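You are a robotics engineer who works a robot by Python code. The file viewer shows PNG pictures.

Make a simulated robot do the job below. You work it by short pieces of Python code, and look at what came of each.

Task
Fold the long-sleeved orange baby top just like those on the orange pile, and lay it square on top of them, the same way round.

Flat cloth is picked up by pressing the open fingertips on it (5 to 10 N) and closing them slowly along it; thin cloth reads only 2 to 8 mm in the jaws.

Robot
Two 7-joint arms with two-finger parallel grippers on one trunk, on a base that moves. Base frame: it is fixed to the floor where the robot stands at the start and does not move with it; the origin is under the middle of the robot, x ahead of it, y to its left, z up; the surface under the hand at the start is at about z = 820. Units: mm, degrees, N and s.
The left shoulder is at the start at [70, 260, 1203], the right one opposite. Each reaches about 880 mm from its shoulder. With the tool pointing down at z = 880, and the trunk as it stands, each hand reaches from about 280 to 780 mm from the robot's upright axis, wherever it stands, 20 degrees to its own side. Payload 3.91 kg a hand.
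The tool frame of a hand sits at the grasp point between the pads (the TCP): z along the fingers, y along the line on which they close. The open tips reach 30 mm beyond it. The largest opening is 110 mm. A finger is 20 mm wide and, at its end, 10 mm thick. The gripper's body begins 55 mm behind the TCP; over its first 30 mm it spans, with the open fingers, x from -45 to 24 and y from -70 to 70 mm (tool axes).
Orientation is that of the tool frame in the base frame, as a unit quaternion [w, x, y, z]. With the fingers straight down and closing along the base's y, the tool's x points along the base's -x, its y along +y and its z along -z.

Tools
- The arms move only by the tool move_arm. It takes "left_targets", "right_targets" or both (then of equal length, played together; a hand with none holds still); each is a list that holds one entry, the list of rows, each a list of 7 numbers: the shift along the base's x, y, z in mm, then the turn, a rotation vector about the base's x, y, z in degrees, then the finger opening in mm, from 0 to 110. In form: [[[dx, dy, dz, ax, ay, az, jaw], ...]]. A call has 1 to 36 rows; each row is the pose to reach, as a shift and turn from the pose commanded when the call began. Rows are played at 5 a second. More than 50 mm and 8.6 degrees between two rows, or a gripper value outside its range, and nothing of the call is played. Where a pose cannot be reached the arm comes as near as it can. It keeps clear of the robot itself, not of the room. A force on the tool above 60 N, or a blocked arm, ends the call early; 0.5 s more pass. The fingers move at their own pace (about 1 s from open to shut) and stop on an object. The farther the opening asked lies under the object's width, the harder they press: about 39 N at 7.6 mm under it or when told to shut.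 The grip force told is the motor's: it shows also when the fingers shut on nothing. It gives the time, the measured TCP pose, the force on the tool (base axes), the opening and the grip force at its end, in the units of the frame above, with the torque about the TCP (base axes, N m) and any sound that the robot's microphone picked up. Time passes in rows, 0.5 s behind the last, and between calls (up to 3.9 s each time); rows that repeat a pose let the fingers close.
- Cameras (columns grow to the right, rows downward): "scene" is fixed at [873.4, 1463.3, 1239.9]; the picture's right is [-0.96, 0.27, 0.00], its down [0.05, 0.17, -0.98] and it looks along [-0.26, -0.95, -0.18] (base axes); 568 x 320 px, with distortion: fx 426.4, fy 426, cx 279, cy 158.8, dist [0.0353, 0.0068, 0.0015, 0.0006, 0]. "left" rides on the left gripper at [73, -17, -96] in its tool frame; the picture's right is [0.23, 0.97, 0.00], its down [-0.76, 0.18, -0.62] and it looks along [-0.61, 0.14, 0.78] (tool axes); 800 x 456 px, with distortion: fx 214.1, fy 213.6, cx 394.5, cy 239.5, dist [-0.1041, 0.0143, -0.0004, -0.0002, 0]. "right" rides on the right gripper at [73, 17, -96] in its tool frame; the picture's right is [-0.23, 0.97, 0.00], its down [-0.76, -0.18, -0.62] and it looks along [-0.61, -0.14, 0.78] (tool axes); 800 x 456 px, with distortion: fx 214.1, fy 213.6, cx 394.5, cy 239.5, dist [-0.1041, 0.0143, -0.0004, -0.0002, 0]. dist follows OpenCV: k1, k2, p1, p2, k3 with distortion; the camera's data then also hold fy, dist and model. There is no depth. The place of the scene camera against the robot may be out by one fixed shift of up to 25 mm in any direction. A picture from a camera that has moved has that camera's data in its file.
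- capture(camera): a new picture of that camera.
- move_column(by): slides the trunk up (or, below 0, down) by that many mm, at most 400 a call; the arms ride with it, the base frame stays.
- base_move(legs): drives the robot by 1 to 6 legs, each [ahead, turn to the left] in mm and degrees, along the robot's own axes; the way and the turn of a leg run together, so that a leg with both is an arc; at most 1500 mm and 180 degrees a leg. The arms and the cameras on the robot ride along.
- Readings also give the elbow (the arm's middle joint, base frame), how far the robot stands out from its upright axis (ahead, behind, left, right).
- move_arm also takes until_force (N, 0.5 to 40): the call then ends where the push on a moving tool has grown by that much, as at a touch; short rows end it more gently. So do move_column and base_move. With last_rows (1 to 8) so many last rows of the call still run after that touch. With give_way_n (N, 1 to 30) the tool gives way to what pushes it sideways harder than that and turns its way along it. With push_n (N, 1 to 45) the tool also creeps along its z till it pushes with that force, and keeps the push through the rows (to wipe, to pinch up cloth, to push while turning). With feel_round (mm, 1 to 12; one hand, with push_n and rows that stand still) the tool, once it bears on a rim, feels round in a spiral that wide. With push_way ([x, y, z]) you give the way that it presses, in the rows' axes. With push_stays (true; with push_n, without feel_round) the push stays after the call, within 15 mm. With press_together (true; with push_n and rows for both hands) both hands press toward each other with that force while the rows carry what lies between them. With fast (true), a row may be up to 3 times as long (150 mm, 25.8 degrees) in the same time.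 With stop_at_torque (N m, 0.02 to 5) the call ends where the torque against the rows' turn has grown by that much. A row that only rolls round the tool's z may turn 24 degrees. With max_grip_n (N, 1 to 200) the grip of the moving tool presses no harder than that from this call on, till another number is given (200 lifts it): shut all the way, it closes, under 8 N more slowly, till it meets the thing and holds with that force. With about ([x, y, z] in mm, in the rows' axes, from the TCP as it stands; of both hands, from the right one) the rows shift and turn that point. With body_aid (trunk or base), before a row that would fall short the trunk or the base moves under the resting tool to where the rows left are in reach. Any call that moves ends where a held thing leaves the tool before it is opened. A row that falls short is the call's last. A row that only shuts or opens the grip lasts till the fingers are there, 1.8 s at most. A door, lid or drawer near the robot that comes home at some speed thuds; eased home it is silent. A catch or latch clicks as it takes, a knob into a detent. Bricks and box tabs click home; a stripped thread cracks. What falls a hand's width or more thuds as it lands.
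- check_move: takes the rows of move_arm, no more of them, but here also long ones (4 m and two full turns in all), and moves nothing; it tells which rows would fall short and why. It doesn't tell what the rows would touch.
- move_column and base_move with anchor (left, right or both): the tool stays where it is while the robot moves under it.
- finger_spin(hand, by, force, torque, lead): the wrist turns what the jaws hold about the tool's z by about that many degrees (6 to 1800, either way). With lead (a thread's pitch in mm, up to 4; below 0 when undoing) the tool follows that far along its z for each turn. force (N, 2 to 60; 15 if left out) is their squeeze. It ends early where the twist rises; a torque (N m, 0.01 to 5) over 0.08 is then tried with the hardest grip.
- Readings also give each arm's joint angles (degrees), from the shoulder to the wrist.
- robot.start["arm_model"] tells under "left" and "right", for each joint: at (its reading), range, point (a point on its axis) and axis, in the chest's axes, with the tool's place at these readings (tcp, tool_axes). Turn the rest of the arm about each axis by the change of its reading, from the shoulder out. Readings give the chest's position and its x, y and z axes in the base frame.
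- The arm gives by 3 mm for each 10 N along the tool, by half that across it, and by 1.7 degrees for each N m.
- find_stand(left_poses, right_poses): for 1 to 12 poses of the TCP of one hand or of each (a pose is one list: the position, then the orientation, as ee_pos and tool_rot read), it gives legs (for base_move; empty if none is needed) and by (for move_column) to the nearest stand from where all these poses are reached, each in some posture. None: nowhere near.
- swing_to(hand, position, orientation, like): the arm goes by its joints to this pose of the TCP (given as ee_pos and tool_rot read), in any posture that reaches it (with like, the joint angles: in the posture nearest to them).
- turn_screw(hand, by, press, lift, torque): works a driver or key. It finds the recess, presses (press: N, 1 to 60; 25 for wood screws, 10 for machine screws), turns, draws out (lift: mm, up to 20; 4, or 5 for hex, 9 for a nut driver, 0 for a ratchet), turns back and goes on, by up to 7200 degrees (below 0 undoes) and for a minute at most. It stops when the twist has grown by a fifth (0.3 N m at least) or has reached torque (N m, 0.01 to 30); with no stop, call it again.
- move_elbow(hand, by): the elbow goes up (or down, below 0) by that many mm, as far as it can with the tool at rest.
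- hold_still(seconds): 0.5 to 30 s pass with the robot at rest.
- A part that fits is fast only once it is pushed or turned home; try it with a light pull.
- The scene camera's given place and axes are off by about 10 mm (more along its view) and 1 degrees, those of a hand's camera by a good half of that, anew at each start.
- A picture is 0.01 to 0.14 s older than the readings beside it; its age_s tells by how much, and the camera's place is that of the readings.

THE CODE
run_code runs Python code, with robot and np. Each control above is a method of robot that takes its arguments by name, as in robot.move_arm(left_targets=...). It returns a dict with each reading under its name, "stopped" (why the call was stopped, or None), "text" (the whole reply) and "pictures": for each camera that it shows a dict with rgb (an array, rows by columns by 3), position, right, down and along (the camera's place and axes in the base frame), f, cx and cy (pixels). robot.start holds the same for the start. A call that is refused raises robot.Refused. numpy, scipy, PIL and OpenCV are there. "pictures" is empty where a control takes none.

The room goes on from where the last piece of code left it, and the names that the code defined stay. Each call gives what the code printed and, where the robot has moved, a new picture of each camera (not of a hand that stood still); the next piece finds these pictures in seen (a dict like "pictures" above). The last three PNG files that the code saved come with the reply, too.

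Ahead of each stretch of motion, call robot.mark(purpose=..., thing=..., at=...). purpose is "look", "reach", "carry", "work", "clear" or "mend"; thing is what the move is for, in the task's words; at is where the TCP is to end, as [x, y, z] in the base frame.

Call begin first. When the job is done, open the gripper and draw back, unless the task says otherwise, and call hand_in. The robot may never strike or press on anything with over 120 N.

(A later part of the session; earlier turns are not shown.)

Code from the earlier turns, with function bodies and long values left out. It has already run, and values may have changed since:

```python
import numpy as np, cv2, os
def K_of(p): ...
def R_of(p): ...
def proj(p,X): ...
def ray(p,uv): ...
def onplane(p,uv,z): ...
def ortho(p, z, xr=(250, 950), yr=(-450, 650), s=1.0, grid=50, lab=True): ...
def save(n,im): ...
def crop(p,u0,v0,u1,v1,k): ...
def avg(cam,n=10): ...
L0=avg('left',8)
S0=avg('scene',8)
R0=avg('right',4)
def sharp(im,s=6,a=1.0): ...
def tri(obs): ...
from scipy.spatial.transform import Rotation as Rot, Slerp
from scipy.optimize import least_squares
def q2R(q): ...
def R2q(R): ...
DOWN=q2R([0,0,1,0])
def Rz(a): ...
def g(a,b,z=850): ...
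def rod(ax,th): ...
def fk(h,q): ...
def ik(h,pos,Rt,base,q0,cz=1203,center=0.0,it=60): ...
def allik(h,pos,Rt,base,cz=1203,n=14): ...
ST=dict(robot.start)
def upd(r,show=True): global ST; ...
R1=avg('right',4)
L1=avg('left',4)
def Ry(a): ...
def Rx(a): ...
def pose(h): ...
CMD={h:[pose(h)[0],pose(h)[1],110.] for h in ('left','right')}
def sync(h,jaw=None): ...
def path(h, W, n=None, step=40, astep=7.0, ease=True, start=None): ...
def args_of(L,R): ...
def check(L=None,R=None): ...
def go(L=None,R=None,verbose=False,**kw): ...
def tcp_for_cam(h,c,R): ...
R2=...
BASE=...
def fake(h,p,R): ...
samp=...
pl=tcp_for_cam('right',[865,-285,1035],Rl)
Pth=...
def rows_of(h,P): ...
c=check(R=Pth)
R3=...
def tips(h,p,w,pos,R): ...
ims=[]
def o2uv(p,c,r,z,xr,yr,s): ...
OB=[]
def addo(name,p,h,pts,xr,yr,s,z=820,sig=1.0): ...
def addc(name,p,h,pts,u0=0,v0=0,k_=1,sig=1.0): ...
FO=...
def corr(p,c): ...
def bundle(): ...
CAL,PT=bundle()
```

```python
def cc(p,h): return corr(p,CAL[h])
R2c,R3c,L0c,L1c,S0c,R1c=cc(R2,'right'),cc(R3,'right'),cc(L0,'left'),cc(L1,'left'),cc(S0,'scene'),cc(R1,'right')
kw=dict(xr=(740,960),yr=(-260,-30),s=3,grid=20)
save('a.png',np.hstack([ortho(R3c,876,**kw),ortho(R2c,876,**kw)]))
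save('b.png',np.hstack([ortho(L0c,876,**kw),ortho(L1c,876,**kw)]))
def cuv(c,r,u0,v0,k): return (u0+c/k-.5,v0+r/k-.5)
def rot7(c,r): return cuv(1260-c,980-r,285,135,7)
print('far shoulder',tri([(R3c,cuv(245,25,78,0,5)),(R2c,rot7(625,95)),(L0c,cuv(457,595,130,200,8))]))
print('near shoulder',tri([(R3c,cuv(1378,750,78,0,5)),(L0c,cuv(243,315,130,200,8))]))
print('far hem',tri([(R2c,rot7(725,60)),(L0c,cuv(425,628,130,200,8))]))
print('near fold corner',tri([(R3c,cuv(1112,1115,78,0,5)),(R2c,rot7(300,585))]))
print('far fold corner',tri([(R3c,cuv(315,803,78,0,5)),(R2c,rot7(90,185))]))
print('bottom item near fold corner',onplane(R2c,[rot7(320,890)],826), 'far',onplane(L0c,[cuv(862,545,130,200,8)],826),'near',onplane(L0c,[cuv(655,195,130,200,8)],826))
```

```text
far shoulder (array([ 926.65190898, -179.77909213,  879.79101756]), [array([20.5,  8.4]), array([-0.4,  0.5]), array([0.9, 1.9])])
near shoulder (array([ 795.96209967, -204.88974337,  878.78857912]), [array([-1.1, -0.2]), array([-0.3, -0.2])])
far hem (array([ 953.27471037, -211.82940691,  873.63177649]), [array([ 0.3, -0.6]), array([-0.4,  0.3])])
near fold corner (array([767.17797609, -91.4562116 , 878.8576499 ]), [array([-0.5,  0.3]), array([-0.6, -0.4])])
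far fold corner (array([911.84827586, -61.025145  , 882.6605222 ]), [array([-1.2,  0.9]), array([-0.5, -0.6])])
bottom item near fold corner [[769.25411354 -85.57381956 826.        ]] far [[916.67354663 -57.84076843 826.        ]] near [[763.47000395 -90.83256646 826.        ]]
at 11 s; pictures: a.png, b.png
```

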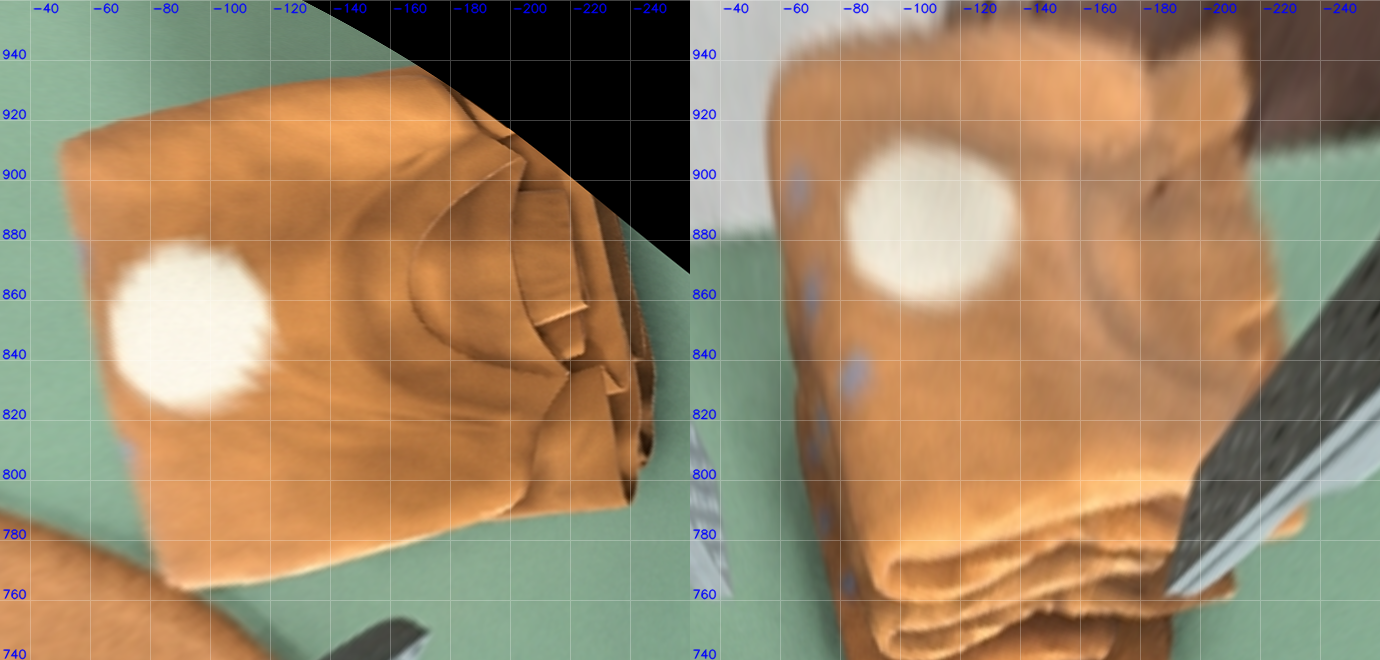

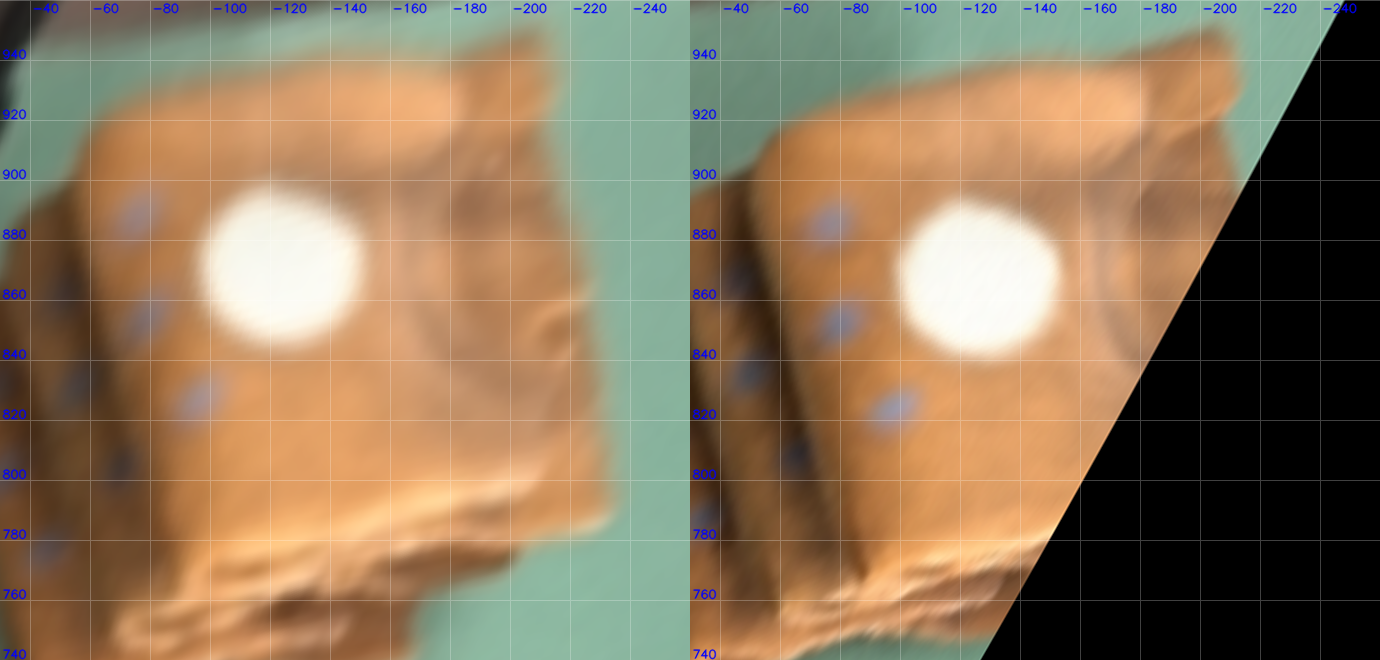

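```python
G0=(PT['HL'][:2]+PT['HR'][:2])/2; GA=7.8; ZT=818.
def ab(p):
    c,s=np.cos(np.radians(GA)),np.sin(np.radians(GA)); d=np.array(p)[...,:2]-G0
    return np.stack([d[...,0]*c+d[...,1]*s,-d[...,0]*s+d[...,1]*c],-1)
for k in ('HL','HR','AL','AR','NL','NR','SL','SR','cLo','cRi','cRo'): print(k,ab(PT[k]).round(0))
def gortho(p,z=822,ar=(-90,380),br=(-260,260),s=2.0,grid=20):
    As=np.arange(ar[1],ar[0],-1/s); Bs=np.arange(br[1],br[0],-1/s)
    B,A=np.meshgrid(Bs,As); c,sn=np.cos(np.radians(GA)),np.sin(np.radians(GA))
    X=np.stack([G0[0]+A*c-B*sn,G0[1]+A*sn+B*c,np.full(A.shape,z)],-1).reshape(-1,3)
    uv=proj(p,X).astype(np.float32)
    im=cv2.remap(np.ascontiguousarray(p['rgb']),uv[:,0].reshape(A.shape),uv[:,1].reshape(A.shape),cv2.INTER_CUBIC)
    ov=im.copy()
    for a in range(int(np.ceil(ar[0]/grid))*grid,ar[1]+1,grid):
        r=int(round((ar[1]-a)*s)); cv2.line(ov,(0,r),(im.shape[1],r),(255,255,255),1)
    for b in range(int(np.ceil(br[0]/grid))*grid,br[1]+1,grid):
        k=int(round((br[1]-b)*s)); cv2.line(ov,(k,0),(k,im.shape[0]),(255,255,255),1)
    im=cv2.addWeighted(ov,0.13,im,0.87,0); ov=im.copy()
    for b in (-77,77):
        k=int(round((br[1]-b)*s)); cv2.line(ov,(k,0),(k,im.shape[0]),(0,0,255),1)
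    im=cv2.addWeighted(ov,0.4,im,0.6,0)
    for a in range(int(np.ceil(ar[0]/40))*40,ar[1]+1,40): cv2.putText(im,str(a),(2,int(round((ar[1]-a)*s))+4),0,0.4,(0,0,255),1,cv2.LINE_AA)
    for b in range(int(np.ceil(br[0]/40))*40,br[1]+1,40): cv2.putText(im,str(b),(int(round((br[1]-b)*s))-10,12),0,0.4,(0,0,255),1,cv2.LINE_AA)
    return im
def look(h,n=3): return cc(avg(h,n),h)
def tool(yaw,lean=0,toward=0):
    # fingers lean by 'lean' degrees towards the heading 'toward'
    return Rz(toward)*Ry(-lean)*Rz(-toward)*Rz(yaw)*DOWN
def tip(a,b,hh,R): return g(a,b,ZT+hh)-R.apply([0,0,30])
q=np.array(ST['right_joint angles'])
for a,b,hh,yaw,lean in [(100,-311,15,150,0),(100,-270,110,150,0),(100,-190,190,150,0),(100,-77,215,150,0),(100,30,190,150,8),(90,110,120,150,18),(80,140,70,145,28),(45,70,80,120,10),(25,-8,15,95,0)]:
    R=tool(yaw,lean,104); q,e,el=ik('right',tip(a,b,hh,R),R,BASE,q); print(a,b,hh,e,q,el)
pc=np.r_[(PT['cRi'][:2]+PT['cRo'][:2])/2+22*np.array([np.cos(np.radians(60)),np.sin(np.radians(60))]),ZT+30+22]; print(pc,ab(pc))
Pth=path('right',[([640,-170,915],tool(151,4,180),38),(pc,tool(150),36)])
c=check(R=Pth)
if 'short' not in c['text']:
    robot.mark(purpose='reach',thing='right cuff of the baby top',at=list(map(float,pc)))
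    r=go(R=Pth); R4=look('right')
    save('a.png',gortho(R4,823,ar=(20,180),br=(-400,-240),s=5))
```

```text
HL [ -0. 119.]
HR [   0. -119.]
AL [183. 138.]
AR [ 185. -138.]
NL [339.  44.]
NR [338. -45.]
SL [298. 119.]
SR [ 299. -117.]
cLo [103. 342.]
cRi [  71. -316.]
cRo [ 104. -342.]
100 -311 15 0.0 [  96   40 -120  139  -68  -17   48] [ 681 -353 1218]
100 -270 110 6.1 [ 128   20 -145  142  -39   -2   56] [ 648 -249 1406]
100 -190 190 0.0 [ 143    8 -139  139  -30   14   68] [ 574 -184 1492]
100 -77 215 0.0 [ 144   -4 -129  125  -27   25   78] [ 545 -103 1497]
100 30 190 0.0 [ 137  -12 -126  114  -24   22   82] [ 557  -45 1458]
90 110 120 0.0 [ 125  -19 -127  106  -20    9   82] [ 581    6 1387]
80 140 70 0.0 [ 114  -19 -130  105  -15   -5   82] [ 612   12 1325]
45 70 80 0.0 [ 119  -21 -121  112  -35    4  115] [ 590   21 1353]
25 -8 15 0.0 [ 107  -21 -123  118  -48   -3  142] [ 614   26 1287]
[ 597.31406633 -154.41674139  870.        ] [ 100.77438196 -311.68914422]
every row is in reach
stopped: None t 12.8
  left [574.4, 459.2, 1144.8] [0.0, -0.124, 0.992, 0.0] F [-0.1, 0.4, -0.3] w 109.9 gf 0.0 q [-31.4, 146.1, 37.3, 112.0, -61.2, 37.6, 155.5]
  right [596.1, -154.1, 870.2] [0.001, 0.966, -0.258, -0.002] F [-1.1, 0.5, 0.0] w 37.1 gf 0.1 q [97.2, 40.5, -120.4, 139.7, -68.5, -15.3, 49.0]
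at 13 s; pictures: scene, right, a.png
```

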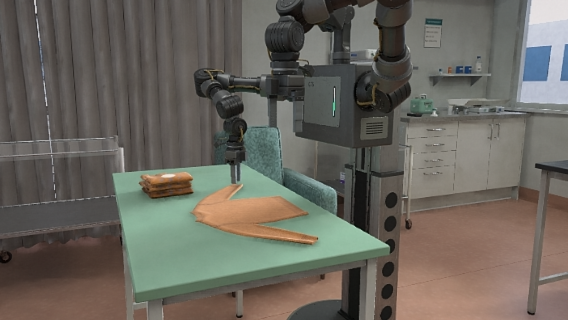

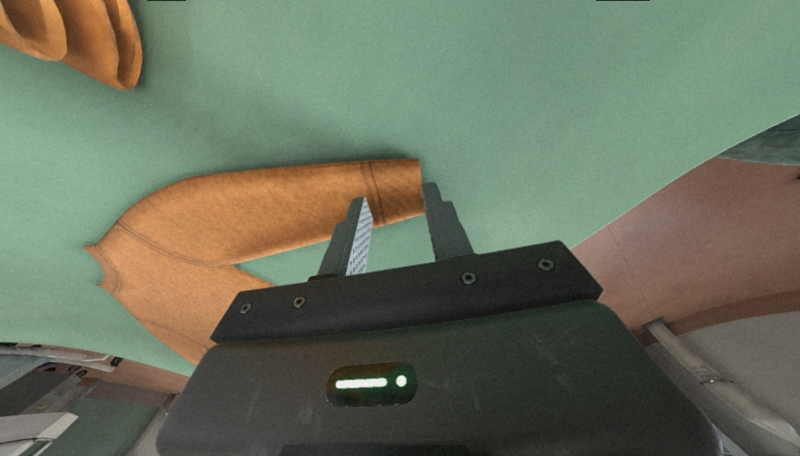

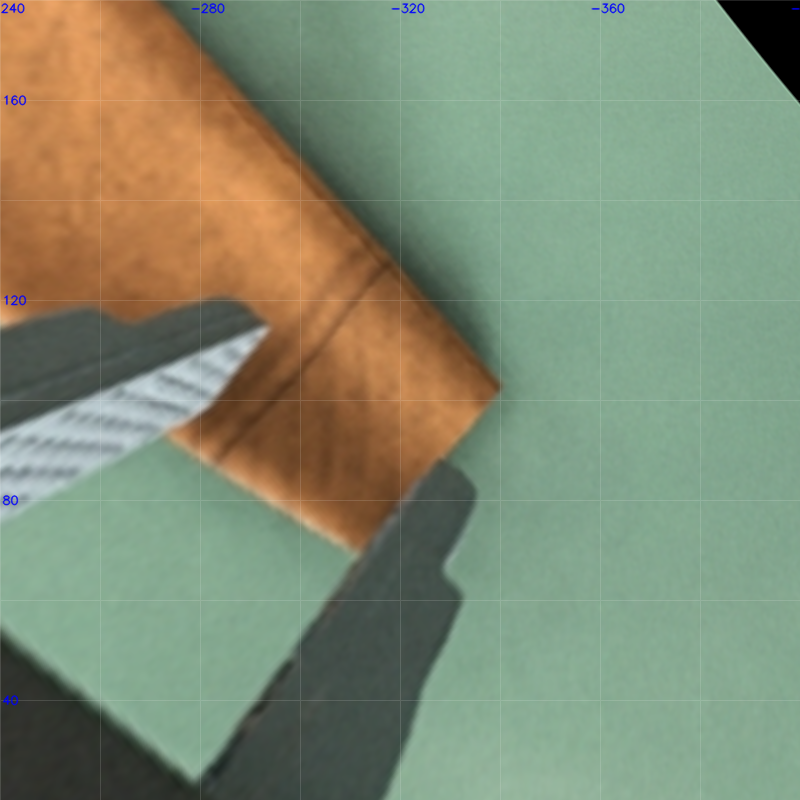

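```python
def pinch(hands,jaw0,push=7,wait=3,step=5):
    js=[jaw0]*wait+list(np.arange(jaw0-step,9,-step))+[0,0,0]
    P={h:[(CMD[h][0].copy(),CMD[h][1],float(j)) for j in js] for h in hands}
    return go(L=P.get('left'),R=P.get('right'),push_n=push)
p1=pc+np.array([3.5,6,0]); 
robot.mark(purpose='reach',thing='right cuff of the baby top',at=[float(p1[0]),float(p1[1]),850.])
Pth=[(np.r_[p1[:2],z],tool(150),36) for z in (862,857,852,848,844)]
r=go(R=Pth,until_force=3)
print(r['text'][:300])
if r['stopped']:
    r=pinch(['right'],36); print(r['text'][:200])
```

```text
stopped: stopped in row 5 (right hand): the force on the tool changed by as much as was asked; the commanded pose now lies on the row's line, as far along as the tool got t 14.5
  left [574.5, 459.0, 1144.7] [-0.001, -0.124, 0.992, 0.0] F [-0.3, -0.3, -0.1] w 109.9 gf 0.1 q [-31.4, 146.1, 37.3, 112.0, -61.2, 37.6, 155.5]
  right [600.6, -147.8, 852.7] [0.001, 0.966, -0.259, -0.003] F [-0.3, 0.5, 1.6] w 36.0 gf 0.0 q [94.3, 39.5, -120.3, 136.6, -67.8, -16.9, 47.0]
  sync right err 8.7
t: 14.5
left_ee_pos: [574.5, 459.0, 1144.7]
left_tool_rot: [-0.001, -0.124, 0.992, 0.0]
left_force: [-0.3, -0.3, -0.1]
left_torque: [0.03, -0.05, -0.01]
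left_gripper_width: 109.9
left_finger_force: 0.1
left_joint angles: [-31.4, 146.1, 37.3, 112.0, -61.2, 37.6, 155.5]
left_elbow: [338.0, 530.0, 1466
stopped: None t 22.7
  left [574.1, 459.3, 1144.8] [0.0, -0.124, 0.992, 0.0] F [-0.4, 0.0, -0.3] w 109.9 gf 0.0 q [-31.4, 146.1, 37.3, 112.0, -61.2, 37.6, 155.5]
  right [600.0, -148.0, 852.3] [-0.001, 0.966, -0.259, -0.001] F [0.3, 0.6, 6.1] w 3.5 gf 14.4 q [94.0, 39.7, -120.1, 136.8, -68.0, -17.4, 47.0]
  sync right err 0.7
t: 22.7
left_ee_pos: [574.1, 459.3, 1144.8]
left_tool_rot: [0.0, -0.124, 0.992, 0.0]
left_force: [-0.4, 0.0, -0.3]
left_mean force: [-0.26, -0.01, -0.2]
left_torque: [0.01, -0.05, -0.01]
left_gripper_
at 23 s; pictures: scene, right
```

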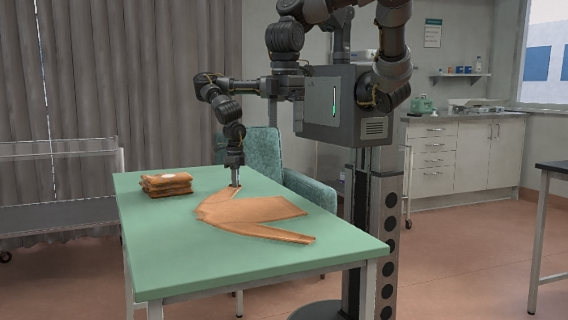

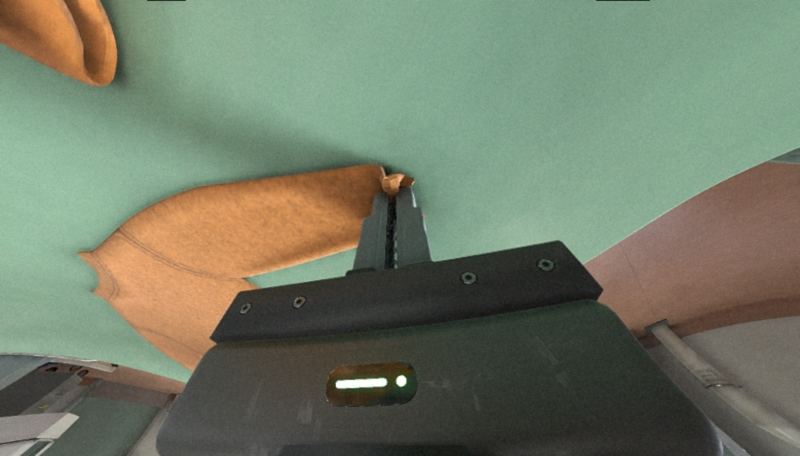

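```python
L2=look('left'); S2=look('scene',4)
save('a.png',gortho(L2,822,ar=(-40,380),br=(-300,380),s=2))
save('b.png',np.vstack([crop(S0,130,165,340,260,5),crop(S2,130,165,340,260,5)]))
```

```text
at 23 s; pictures: a.png, b.png
```

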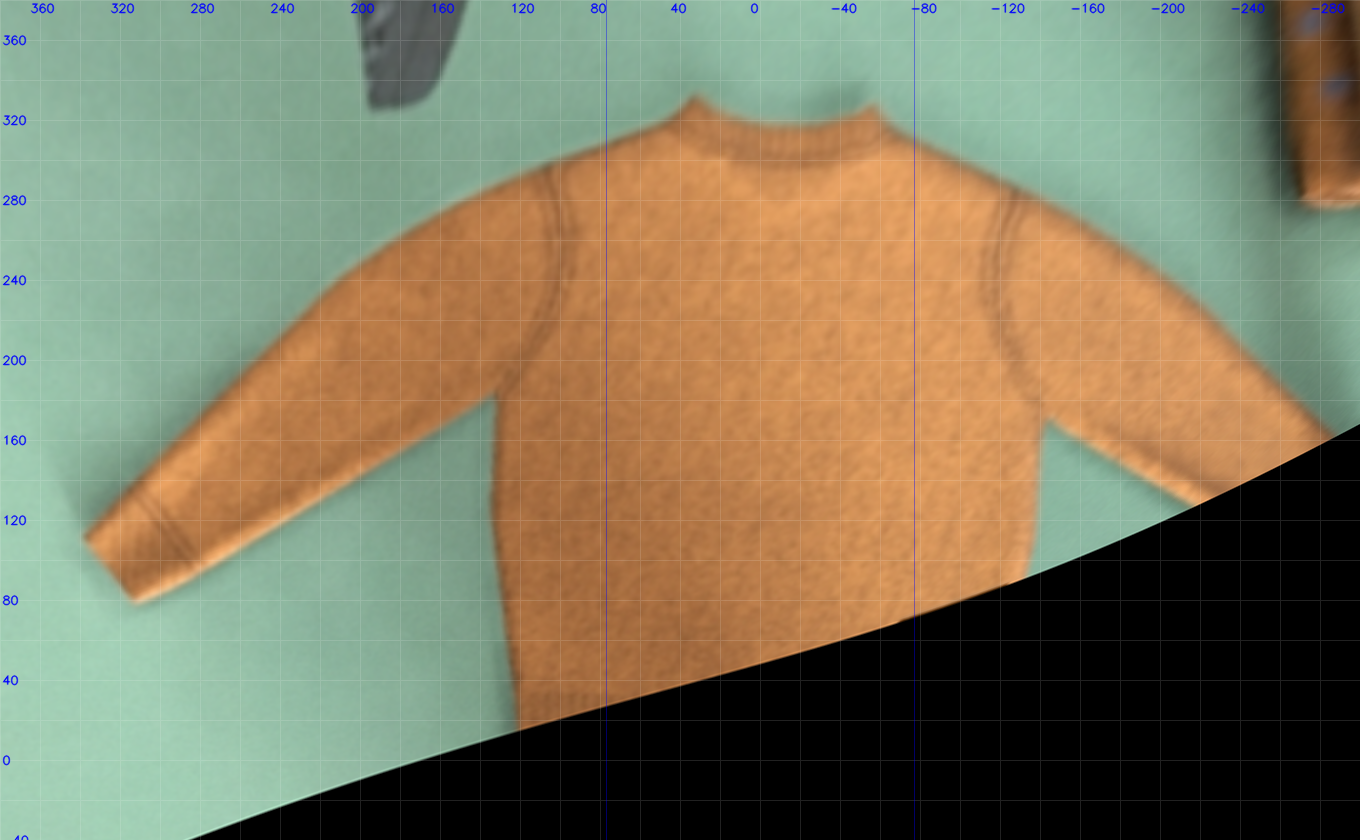

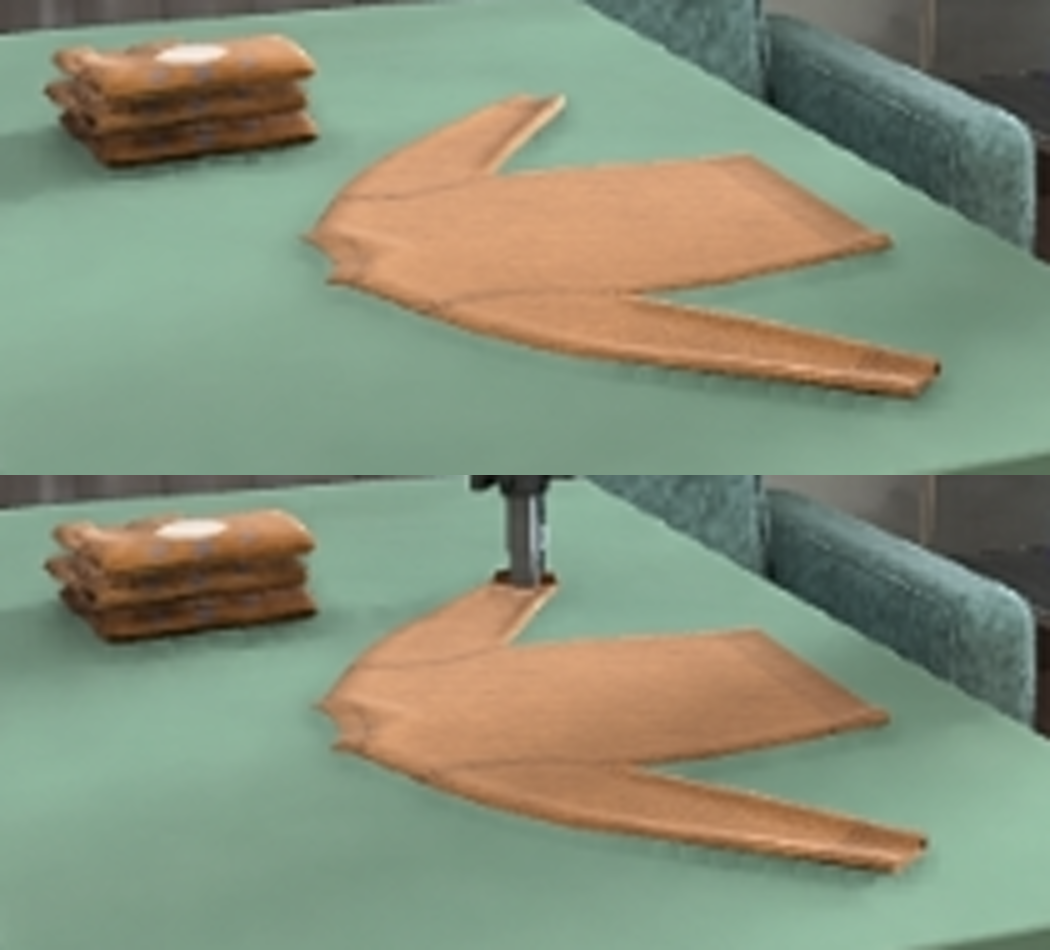

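```python
MODEL={k:ab(PT[k]) for k in ('HL','HR','AL','AR','NL','NR','SL','SR','cLo','cRi','cRo')}
def refit(obs):
    global G0,GA
    A=np.array([MODEL[k] for k in obs]); B=np.array([g(*obs[k])[:2] for k in obs])
    a0,b0=A.mean(0),B.mean(0); U,V=A-a0,B-b0
    th=np.arctan2((U[:,0]*V[:,1]-U[:,1]*V[:,0]).sum(),(U*V).sum()); M=np.array([[np.cos(th),-np.sin(th)],[np.sin(th),np.cos(th)]])
    G0=b0-M@a0; GA=float(np.degrees(th)); print('frame',G0.round(1),round(GA,2),'res',np.abs(U@M.T-V).max().round(1))
refit(dict(NL=(333,32),NR=(328,-57),SL=(297,106),SR=(286,-128),AL=(184,132),AR=(170,-142),cLo=(111,338)))
ZT=819.
print(ab(pose('right')[0]))
a0,b0=ab(pose('right')[0]); rad=abs(b0+77); print(rad)
W=[]
for th,k in ((15,0.985),(35,0.96),(60,0.94),(90,0.92)):
    R=tool(150+th*0.1); W.append((tip(a0+th*0.05,-77-rad*k*np.cos(np.radians(th)),3+rad*k*np.sin(np.radians(th)),R),R,0))
Pth=path('right',W,step=24); print(len(Pth))
c=check(R=Pth)
if 'short' not in c['text']:
    robot.mark(purpose='work',thing='fold the right side and sleeve of the baby top in',at=list(map(float,W[-1][0])))
    r=go(R=Pth); L3=look('left'); S3=look('scene',4)
    save('a.png',gortho(L3,822,ar=(-40,380),br=(-300,380),s=2))
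    save('b.png',crop(S3,130,110,340,260,5))
```

```text
frame [447.8 142.3] 5.13 res 2.3
[ 125.61754467 -302.74527453]
225.74527453407666
19
every row is in reach
stopped: None t 26.8
  left [574.4, 459.2, 1144.8] [0.0, -0.124, 0.992, 0.0] F [-0.3, 0.1, 0.0] w 109.9 gf 0.1 q [-31.4, 146.1, 37.3, 112.0, -61.2, 37.6, 155.5]
  right [584.5, 77.2, 1056.8] [0.0, 0.983, -0.184, 0.0] F [-0.1, 0.0, -0.5] w 3.5 gf 14.2 q [119.9, 7.2, -100.4, 121.6, -68.5, 21.8, 61.3]
at 27 s; pictures: scene, right, a.png, b.png
```

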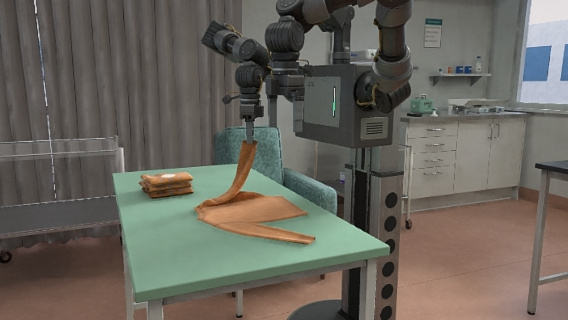

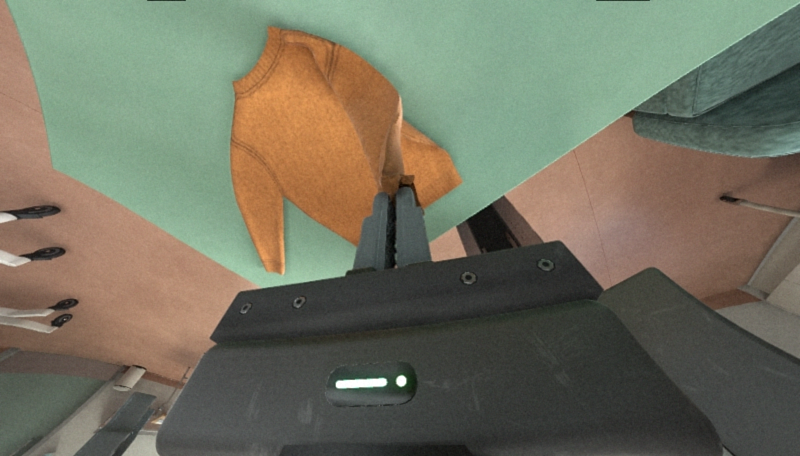

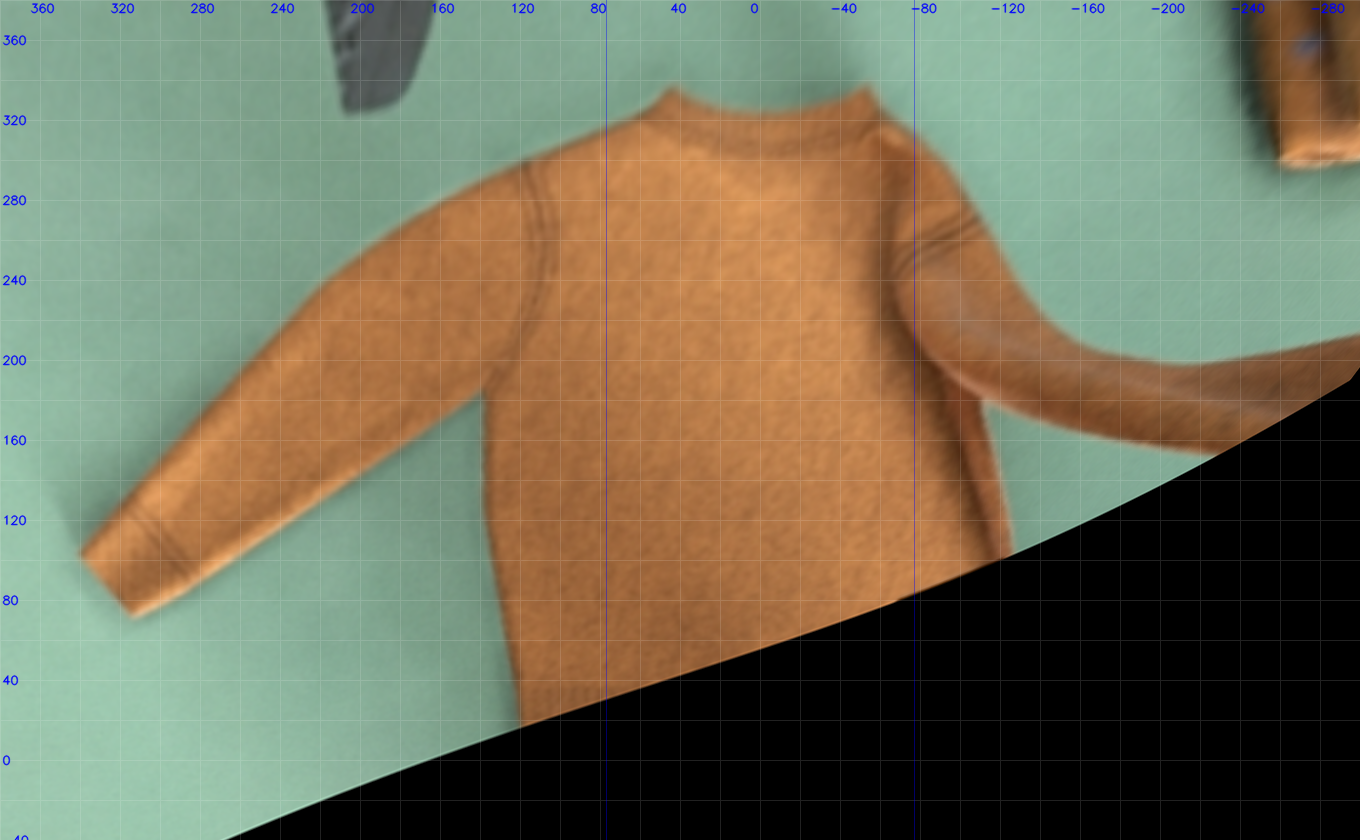

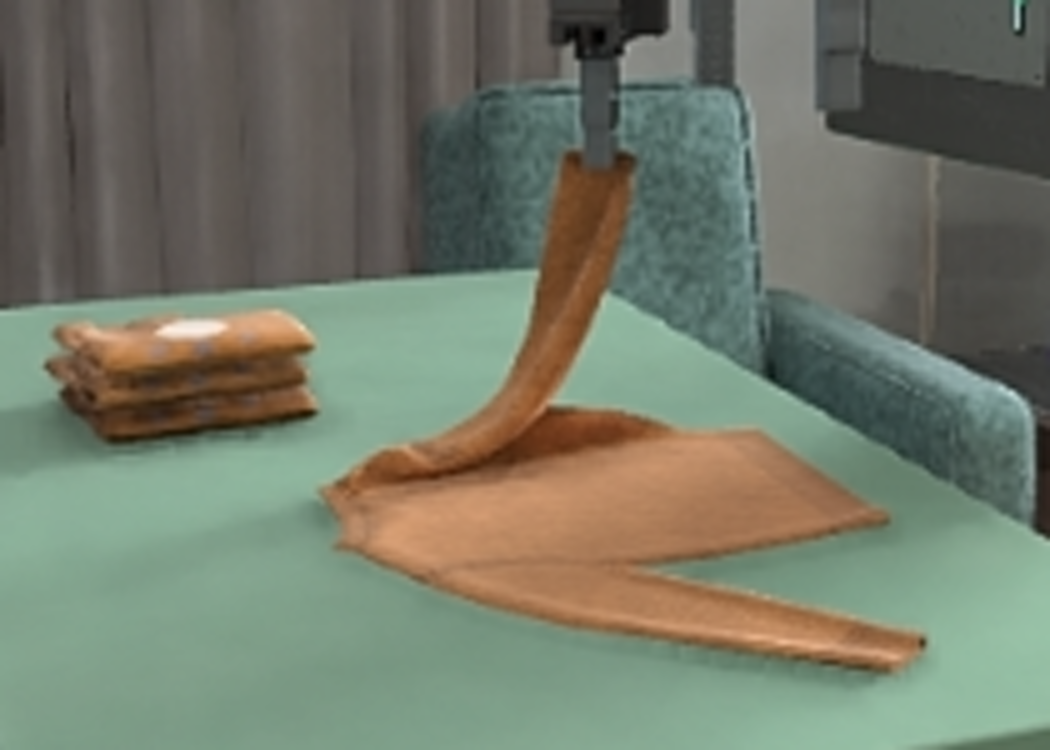

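```python
W=[]
for th,k,ln in ((110,0.94,3),(135,0.96,10)):
    R=tool(160,ln,104); W.append((tip(a0-(th-90)*0.1,-77-rad*k*np.cos(np.radians(th)),3+rad*k*np.sin(np.radians(th)),R),R,0))
Pth=path('right',W,step=22); print(len(Pth),ab(W[-1][0]),W[-1][0])
c=check(R=Pth)
if 'short' not in c['text']:
    robot.mark(purpose='work',thing='fold the right side and sleeve of the baby top in',at=list(map(float,W[-1][0])))
    r=go(R=Pth); L3=look('left'); S3=look('scene',4); R5=look('right')
    save('a.png',np.hstack([gortho(L3,826,ar=(-40,380),br=(-180,180),s=2),gortho(R5,826,ar=(-40,380),br=(-180,180),s=2)]))
    save('b.png',crop(S3,130,110,340,260,5))
```

```text
11 [121.92119837  71.09389106] [ 562.91975638  224.01403232 1004.78520646]
every row is in reach
stopped: None t 29.4
  left [574.5, 459.1, 1144.9] [0.0, -0.124, 0.992, 0.0] F [-0.2, 0.1, -0.5] w 109.9 gf 0.0 q [-31.3, 146.1, 37.3, 111.9, -61.3, 37.7, 155.4]
  right [563.1, 223.9, 1002.4] [-0.078, 0.981, -0.175, -0.034] F [0.1, 0.1, -0.5] w 3.5 gf 14.5 q [111.5, -9.0, -102.8, 101.8, -60.4, 13.6, 58.5]
at 29 s; pictures: scene, right, a.png, b.png
```

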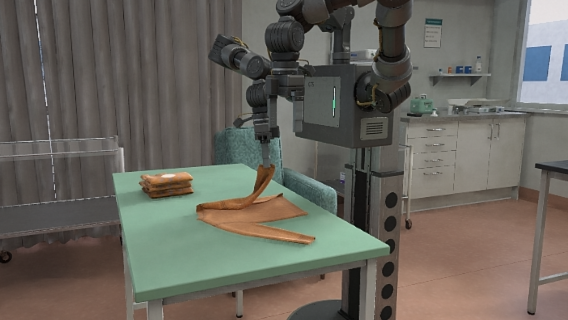

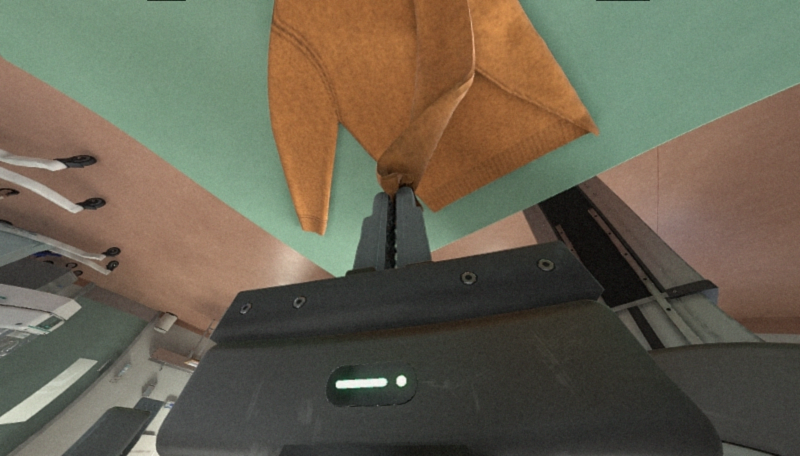

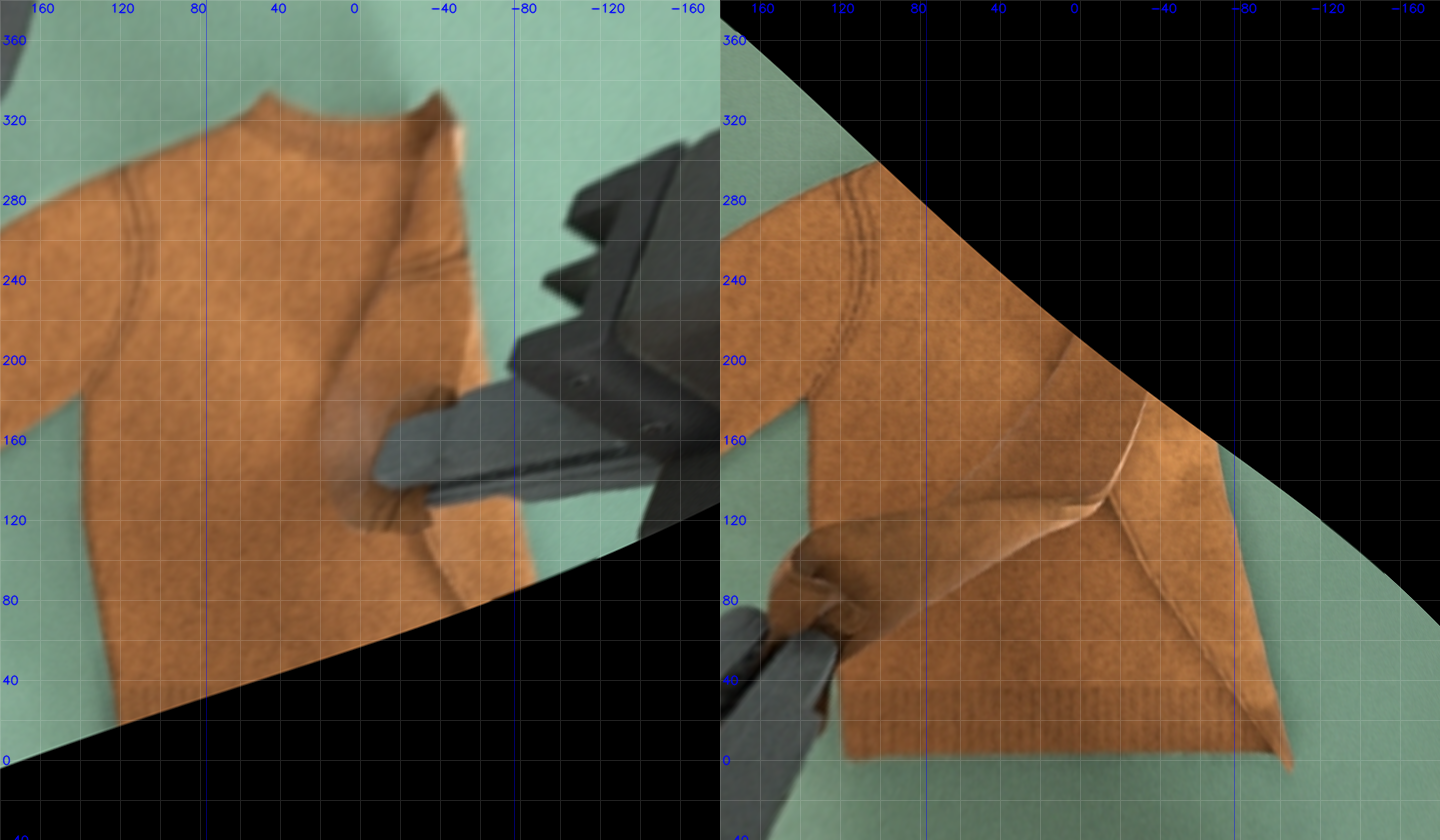

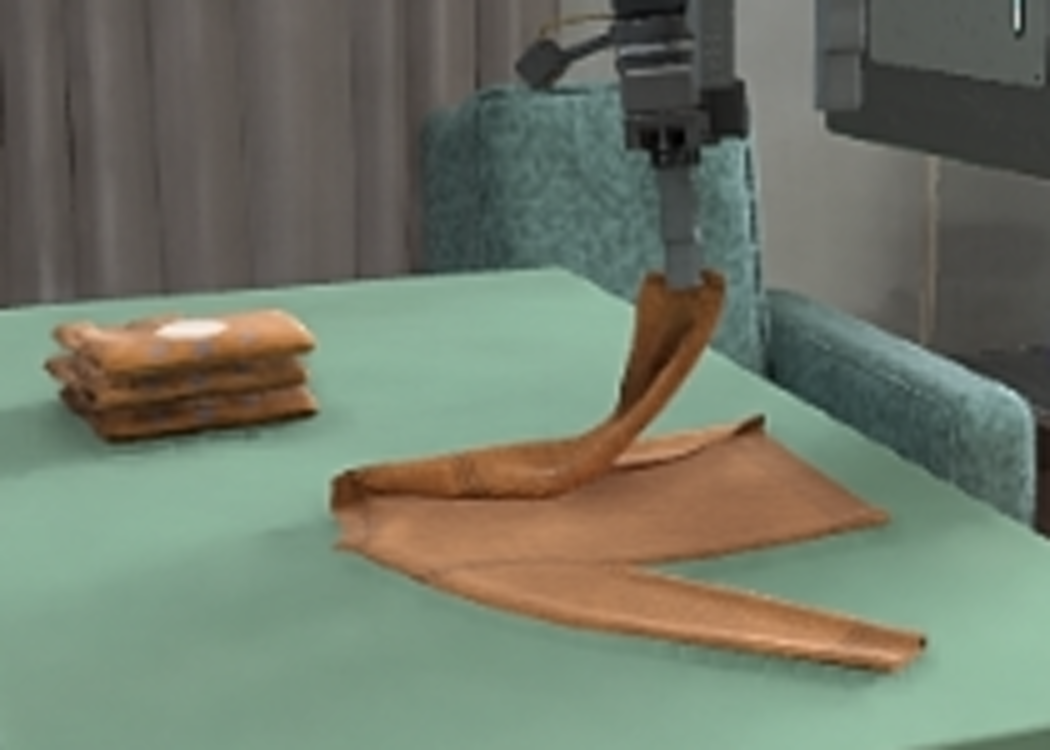

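```python
W=[]
for a,b,hh,ln in ((160,15,195,4),(215,-70,222,0)):
    R=tool(170,ln,104); W.append((tip(a,b,hh,R),R,0))
Pth=path('right',W,step=22); print(len(Pth),ab(W[-1][0]),W[-1][0])
c=check(R=Pth)
def views(z=826,ar=(-40,380),br=(-180,180)):
    global Lv,Rv,Sv
    Lv=look('left'); Sv=look('scene',4); Rv=look('right')
    save('a.png',np.hstack([gortho(Lv,z,ar=ar,br=br,s=2),gortho(Rv,z,ar=ar,br=br,s=2)]))
    save('b.png',crop(Sv,130,110,340,260,5))
if 'short' not in c['text']:
    robot.mark(purpose='mend',thing='straighten the right side fold of the baby top',at=list(map(float,W[-1][0])))
    r=go(R=Pth); views()
```

```text
12 [215. -70.] [ 668.23164144   91.79997758 1071.        ]
every row is in reach
stopped: None t 32.1
  left [574.4, 459.0, 1144.9] [0.0, -0.124, 0.992, 0.0] F [-0.3, 0.3, -0.2] w 109.9 gf 0.0 q [-31.4, 146.1, 37.3, 112.0, -61.2, 37.7, 155.5]
  right [668.7, 91.5, 1068.7] [-0.001, 0.996, -0.089, -0.002] F [-0.1, 0.1, -0.5] w 3.5 gf 13.3 q [121.7, 7.0, -109.1, 104.1, -67.4, 27.1, 31.6]
at 32 s; pictures: scene, right, a.png, b.png
```

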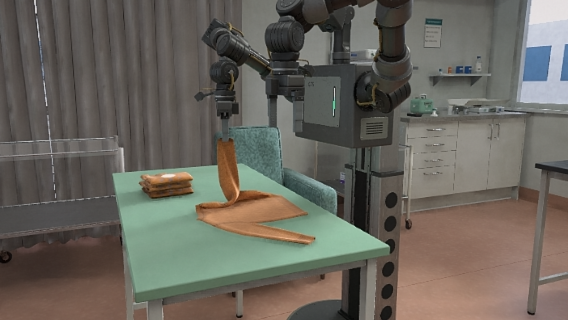

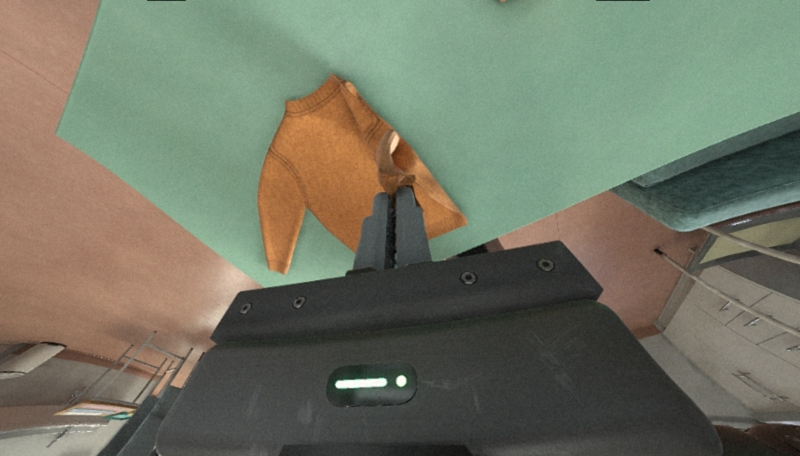

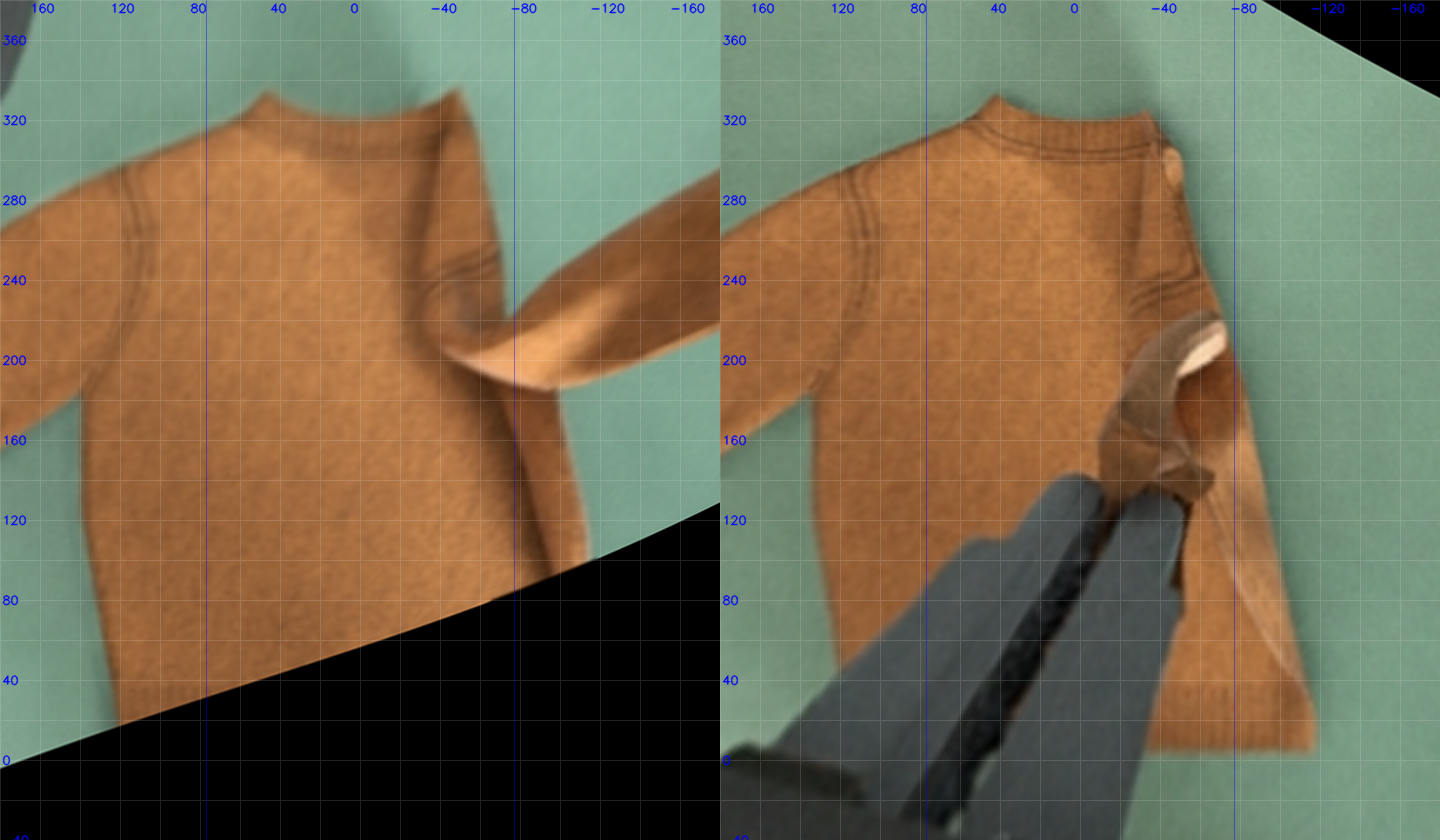

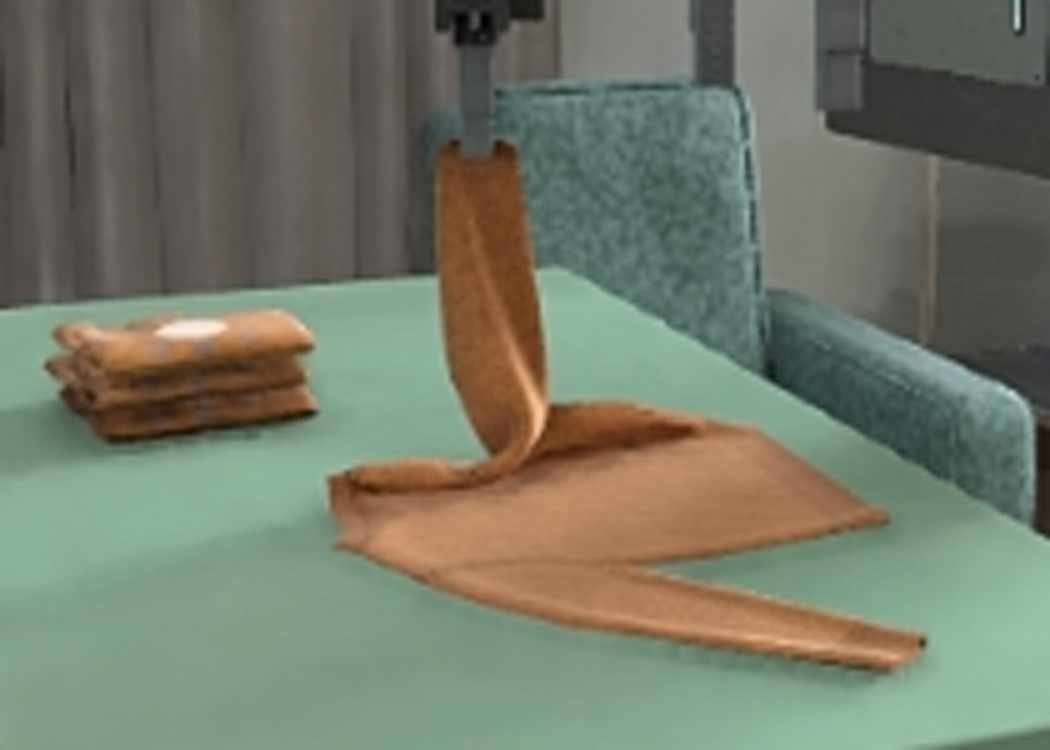

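```python
def rebase():
    global BASE
    BASE=(ST['chest position'][0],ST['chest position'][1],float(np.degrees(np.arctan2(ST['chest axes'][0][1],ST['chest axes'][0][0])))); print('base',BASE,ST['chest position'][2])
def fresh():
    r=robot.capture(camera='scene'); 
    if 'left_ee_pos' in r: upd(r,False)
    return r
robot.mark(purpose='mend',thing='lay the right sleeve of the baby top out again',at=list(map(float,g(125,-303,860))))
r=upd(robot.base_move(legs=[[0,-8]])); r=fresh(); print(list(r.keys()))
sync('left'); sync('right'); rebase(); print(ab(pose('right')[0]),pose('right')[0])
W=[]
for a,b,hh,yaw in ((175,-215,150,156),(140,-280,60,152),(122,-306,12,150)):
    R=tool(yaw); W.append((tip(a,b,hh,R),R,0))
Pth=path('right',W,step=26); print(len(Pth))
c=check(R=Pth)
if 'short' not in c['text']:
    r=go(R=Pth); views(822,br=(-300,60))
```

```text
stopped: None t 33.9
  left [632.5, 400.5, 1145.4] [-0.001, -0.053, 0.999, 0.001] F [-0.2, 0.2, -0.3] w 109.9 gf 0.1 q [-31.3, 146.1, 37.3, 112.0, -61.3, 37.7, 155.4]
  right [673.9, 22.9, 1067.9] [-0.001, 0.987, -0.159, -0.002] F [0.0, 0.0, -0.3] w 3.5 gf 14.1 q [121.7, 7.0, -109.1, 104.1, -67.5, 27.0, 31.6]
['stopped', 'text', 'taken', 'pictures']
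base (198.4, 23.2, 6.09027523611666) 1201.6
[ 214.49018881 -139.13087075] [ 673.9   22.9 1067.9]
15
every row is in reach
stopped: None t 37.4
  left [632.0, 401.9, 1145.1] [0.0, -0.053, 0.999, 0.0] F [-0.2, 0.0, -0.4] w 109.9 gf 0.0 q [-31.2, 146.1, 37.3, 111.9, -61.3, 37.7, 155.3]
  right [596.6, -150.8, 861.4] [-0.001, 0.967, -0.256, -0.001] F [0.2, 0.4, -0.4] w 3.5 gf 14.2 q [99.1, 28.9, -123.5, 131.3, -62.2, -12.3, 42.7]
at 37 s; pictures: scene, right, left, a.png, b.png
```

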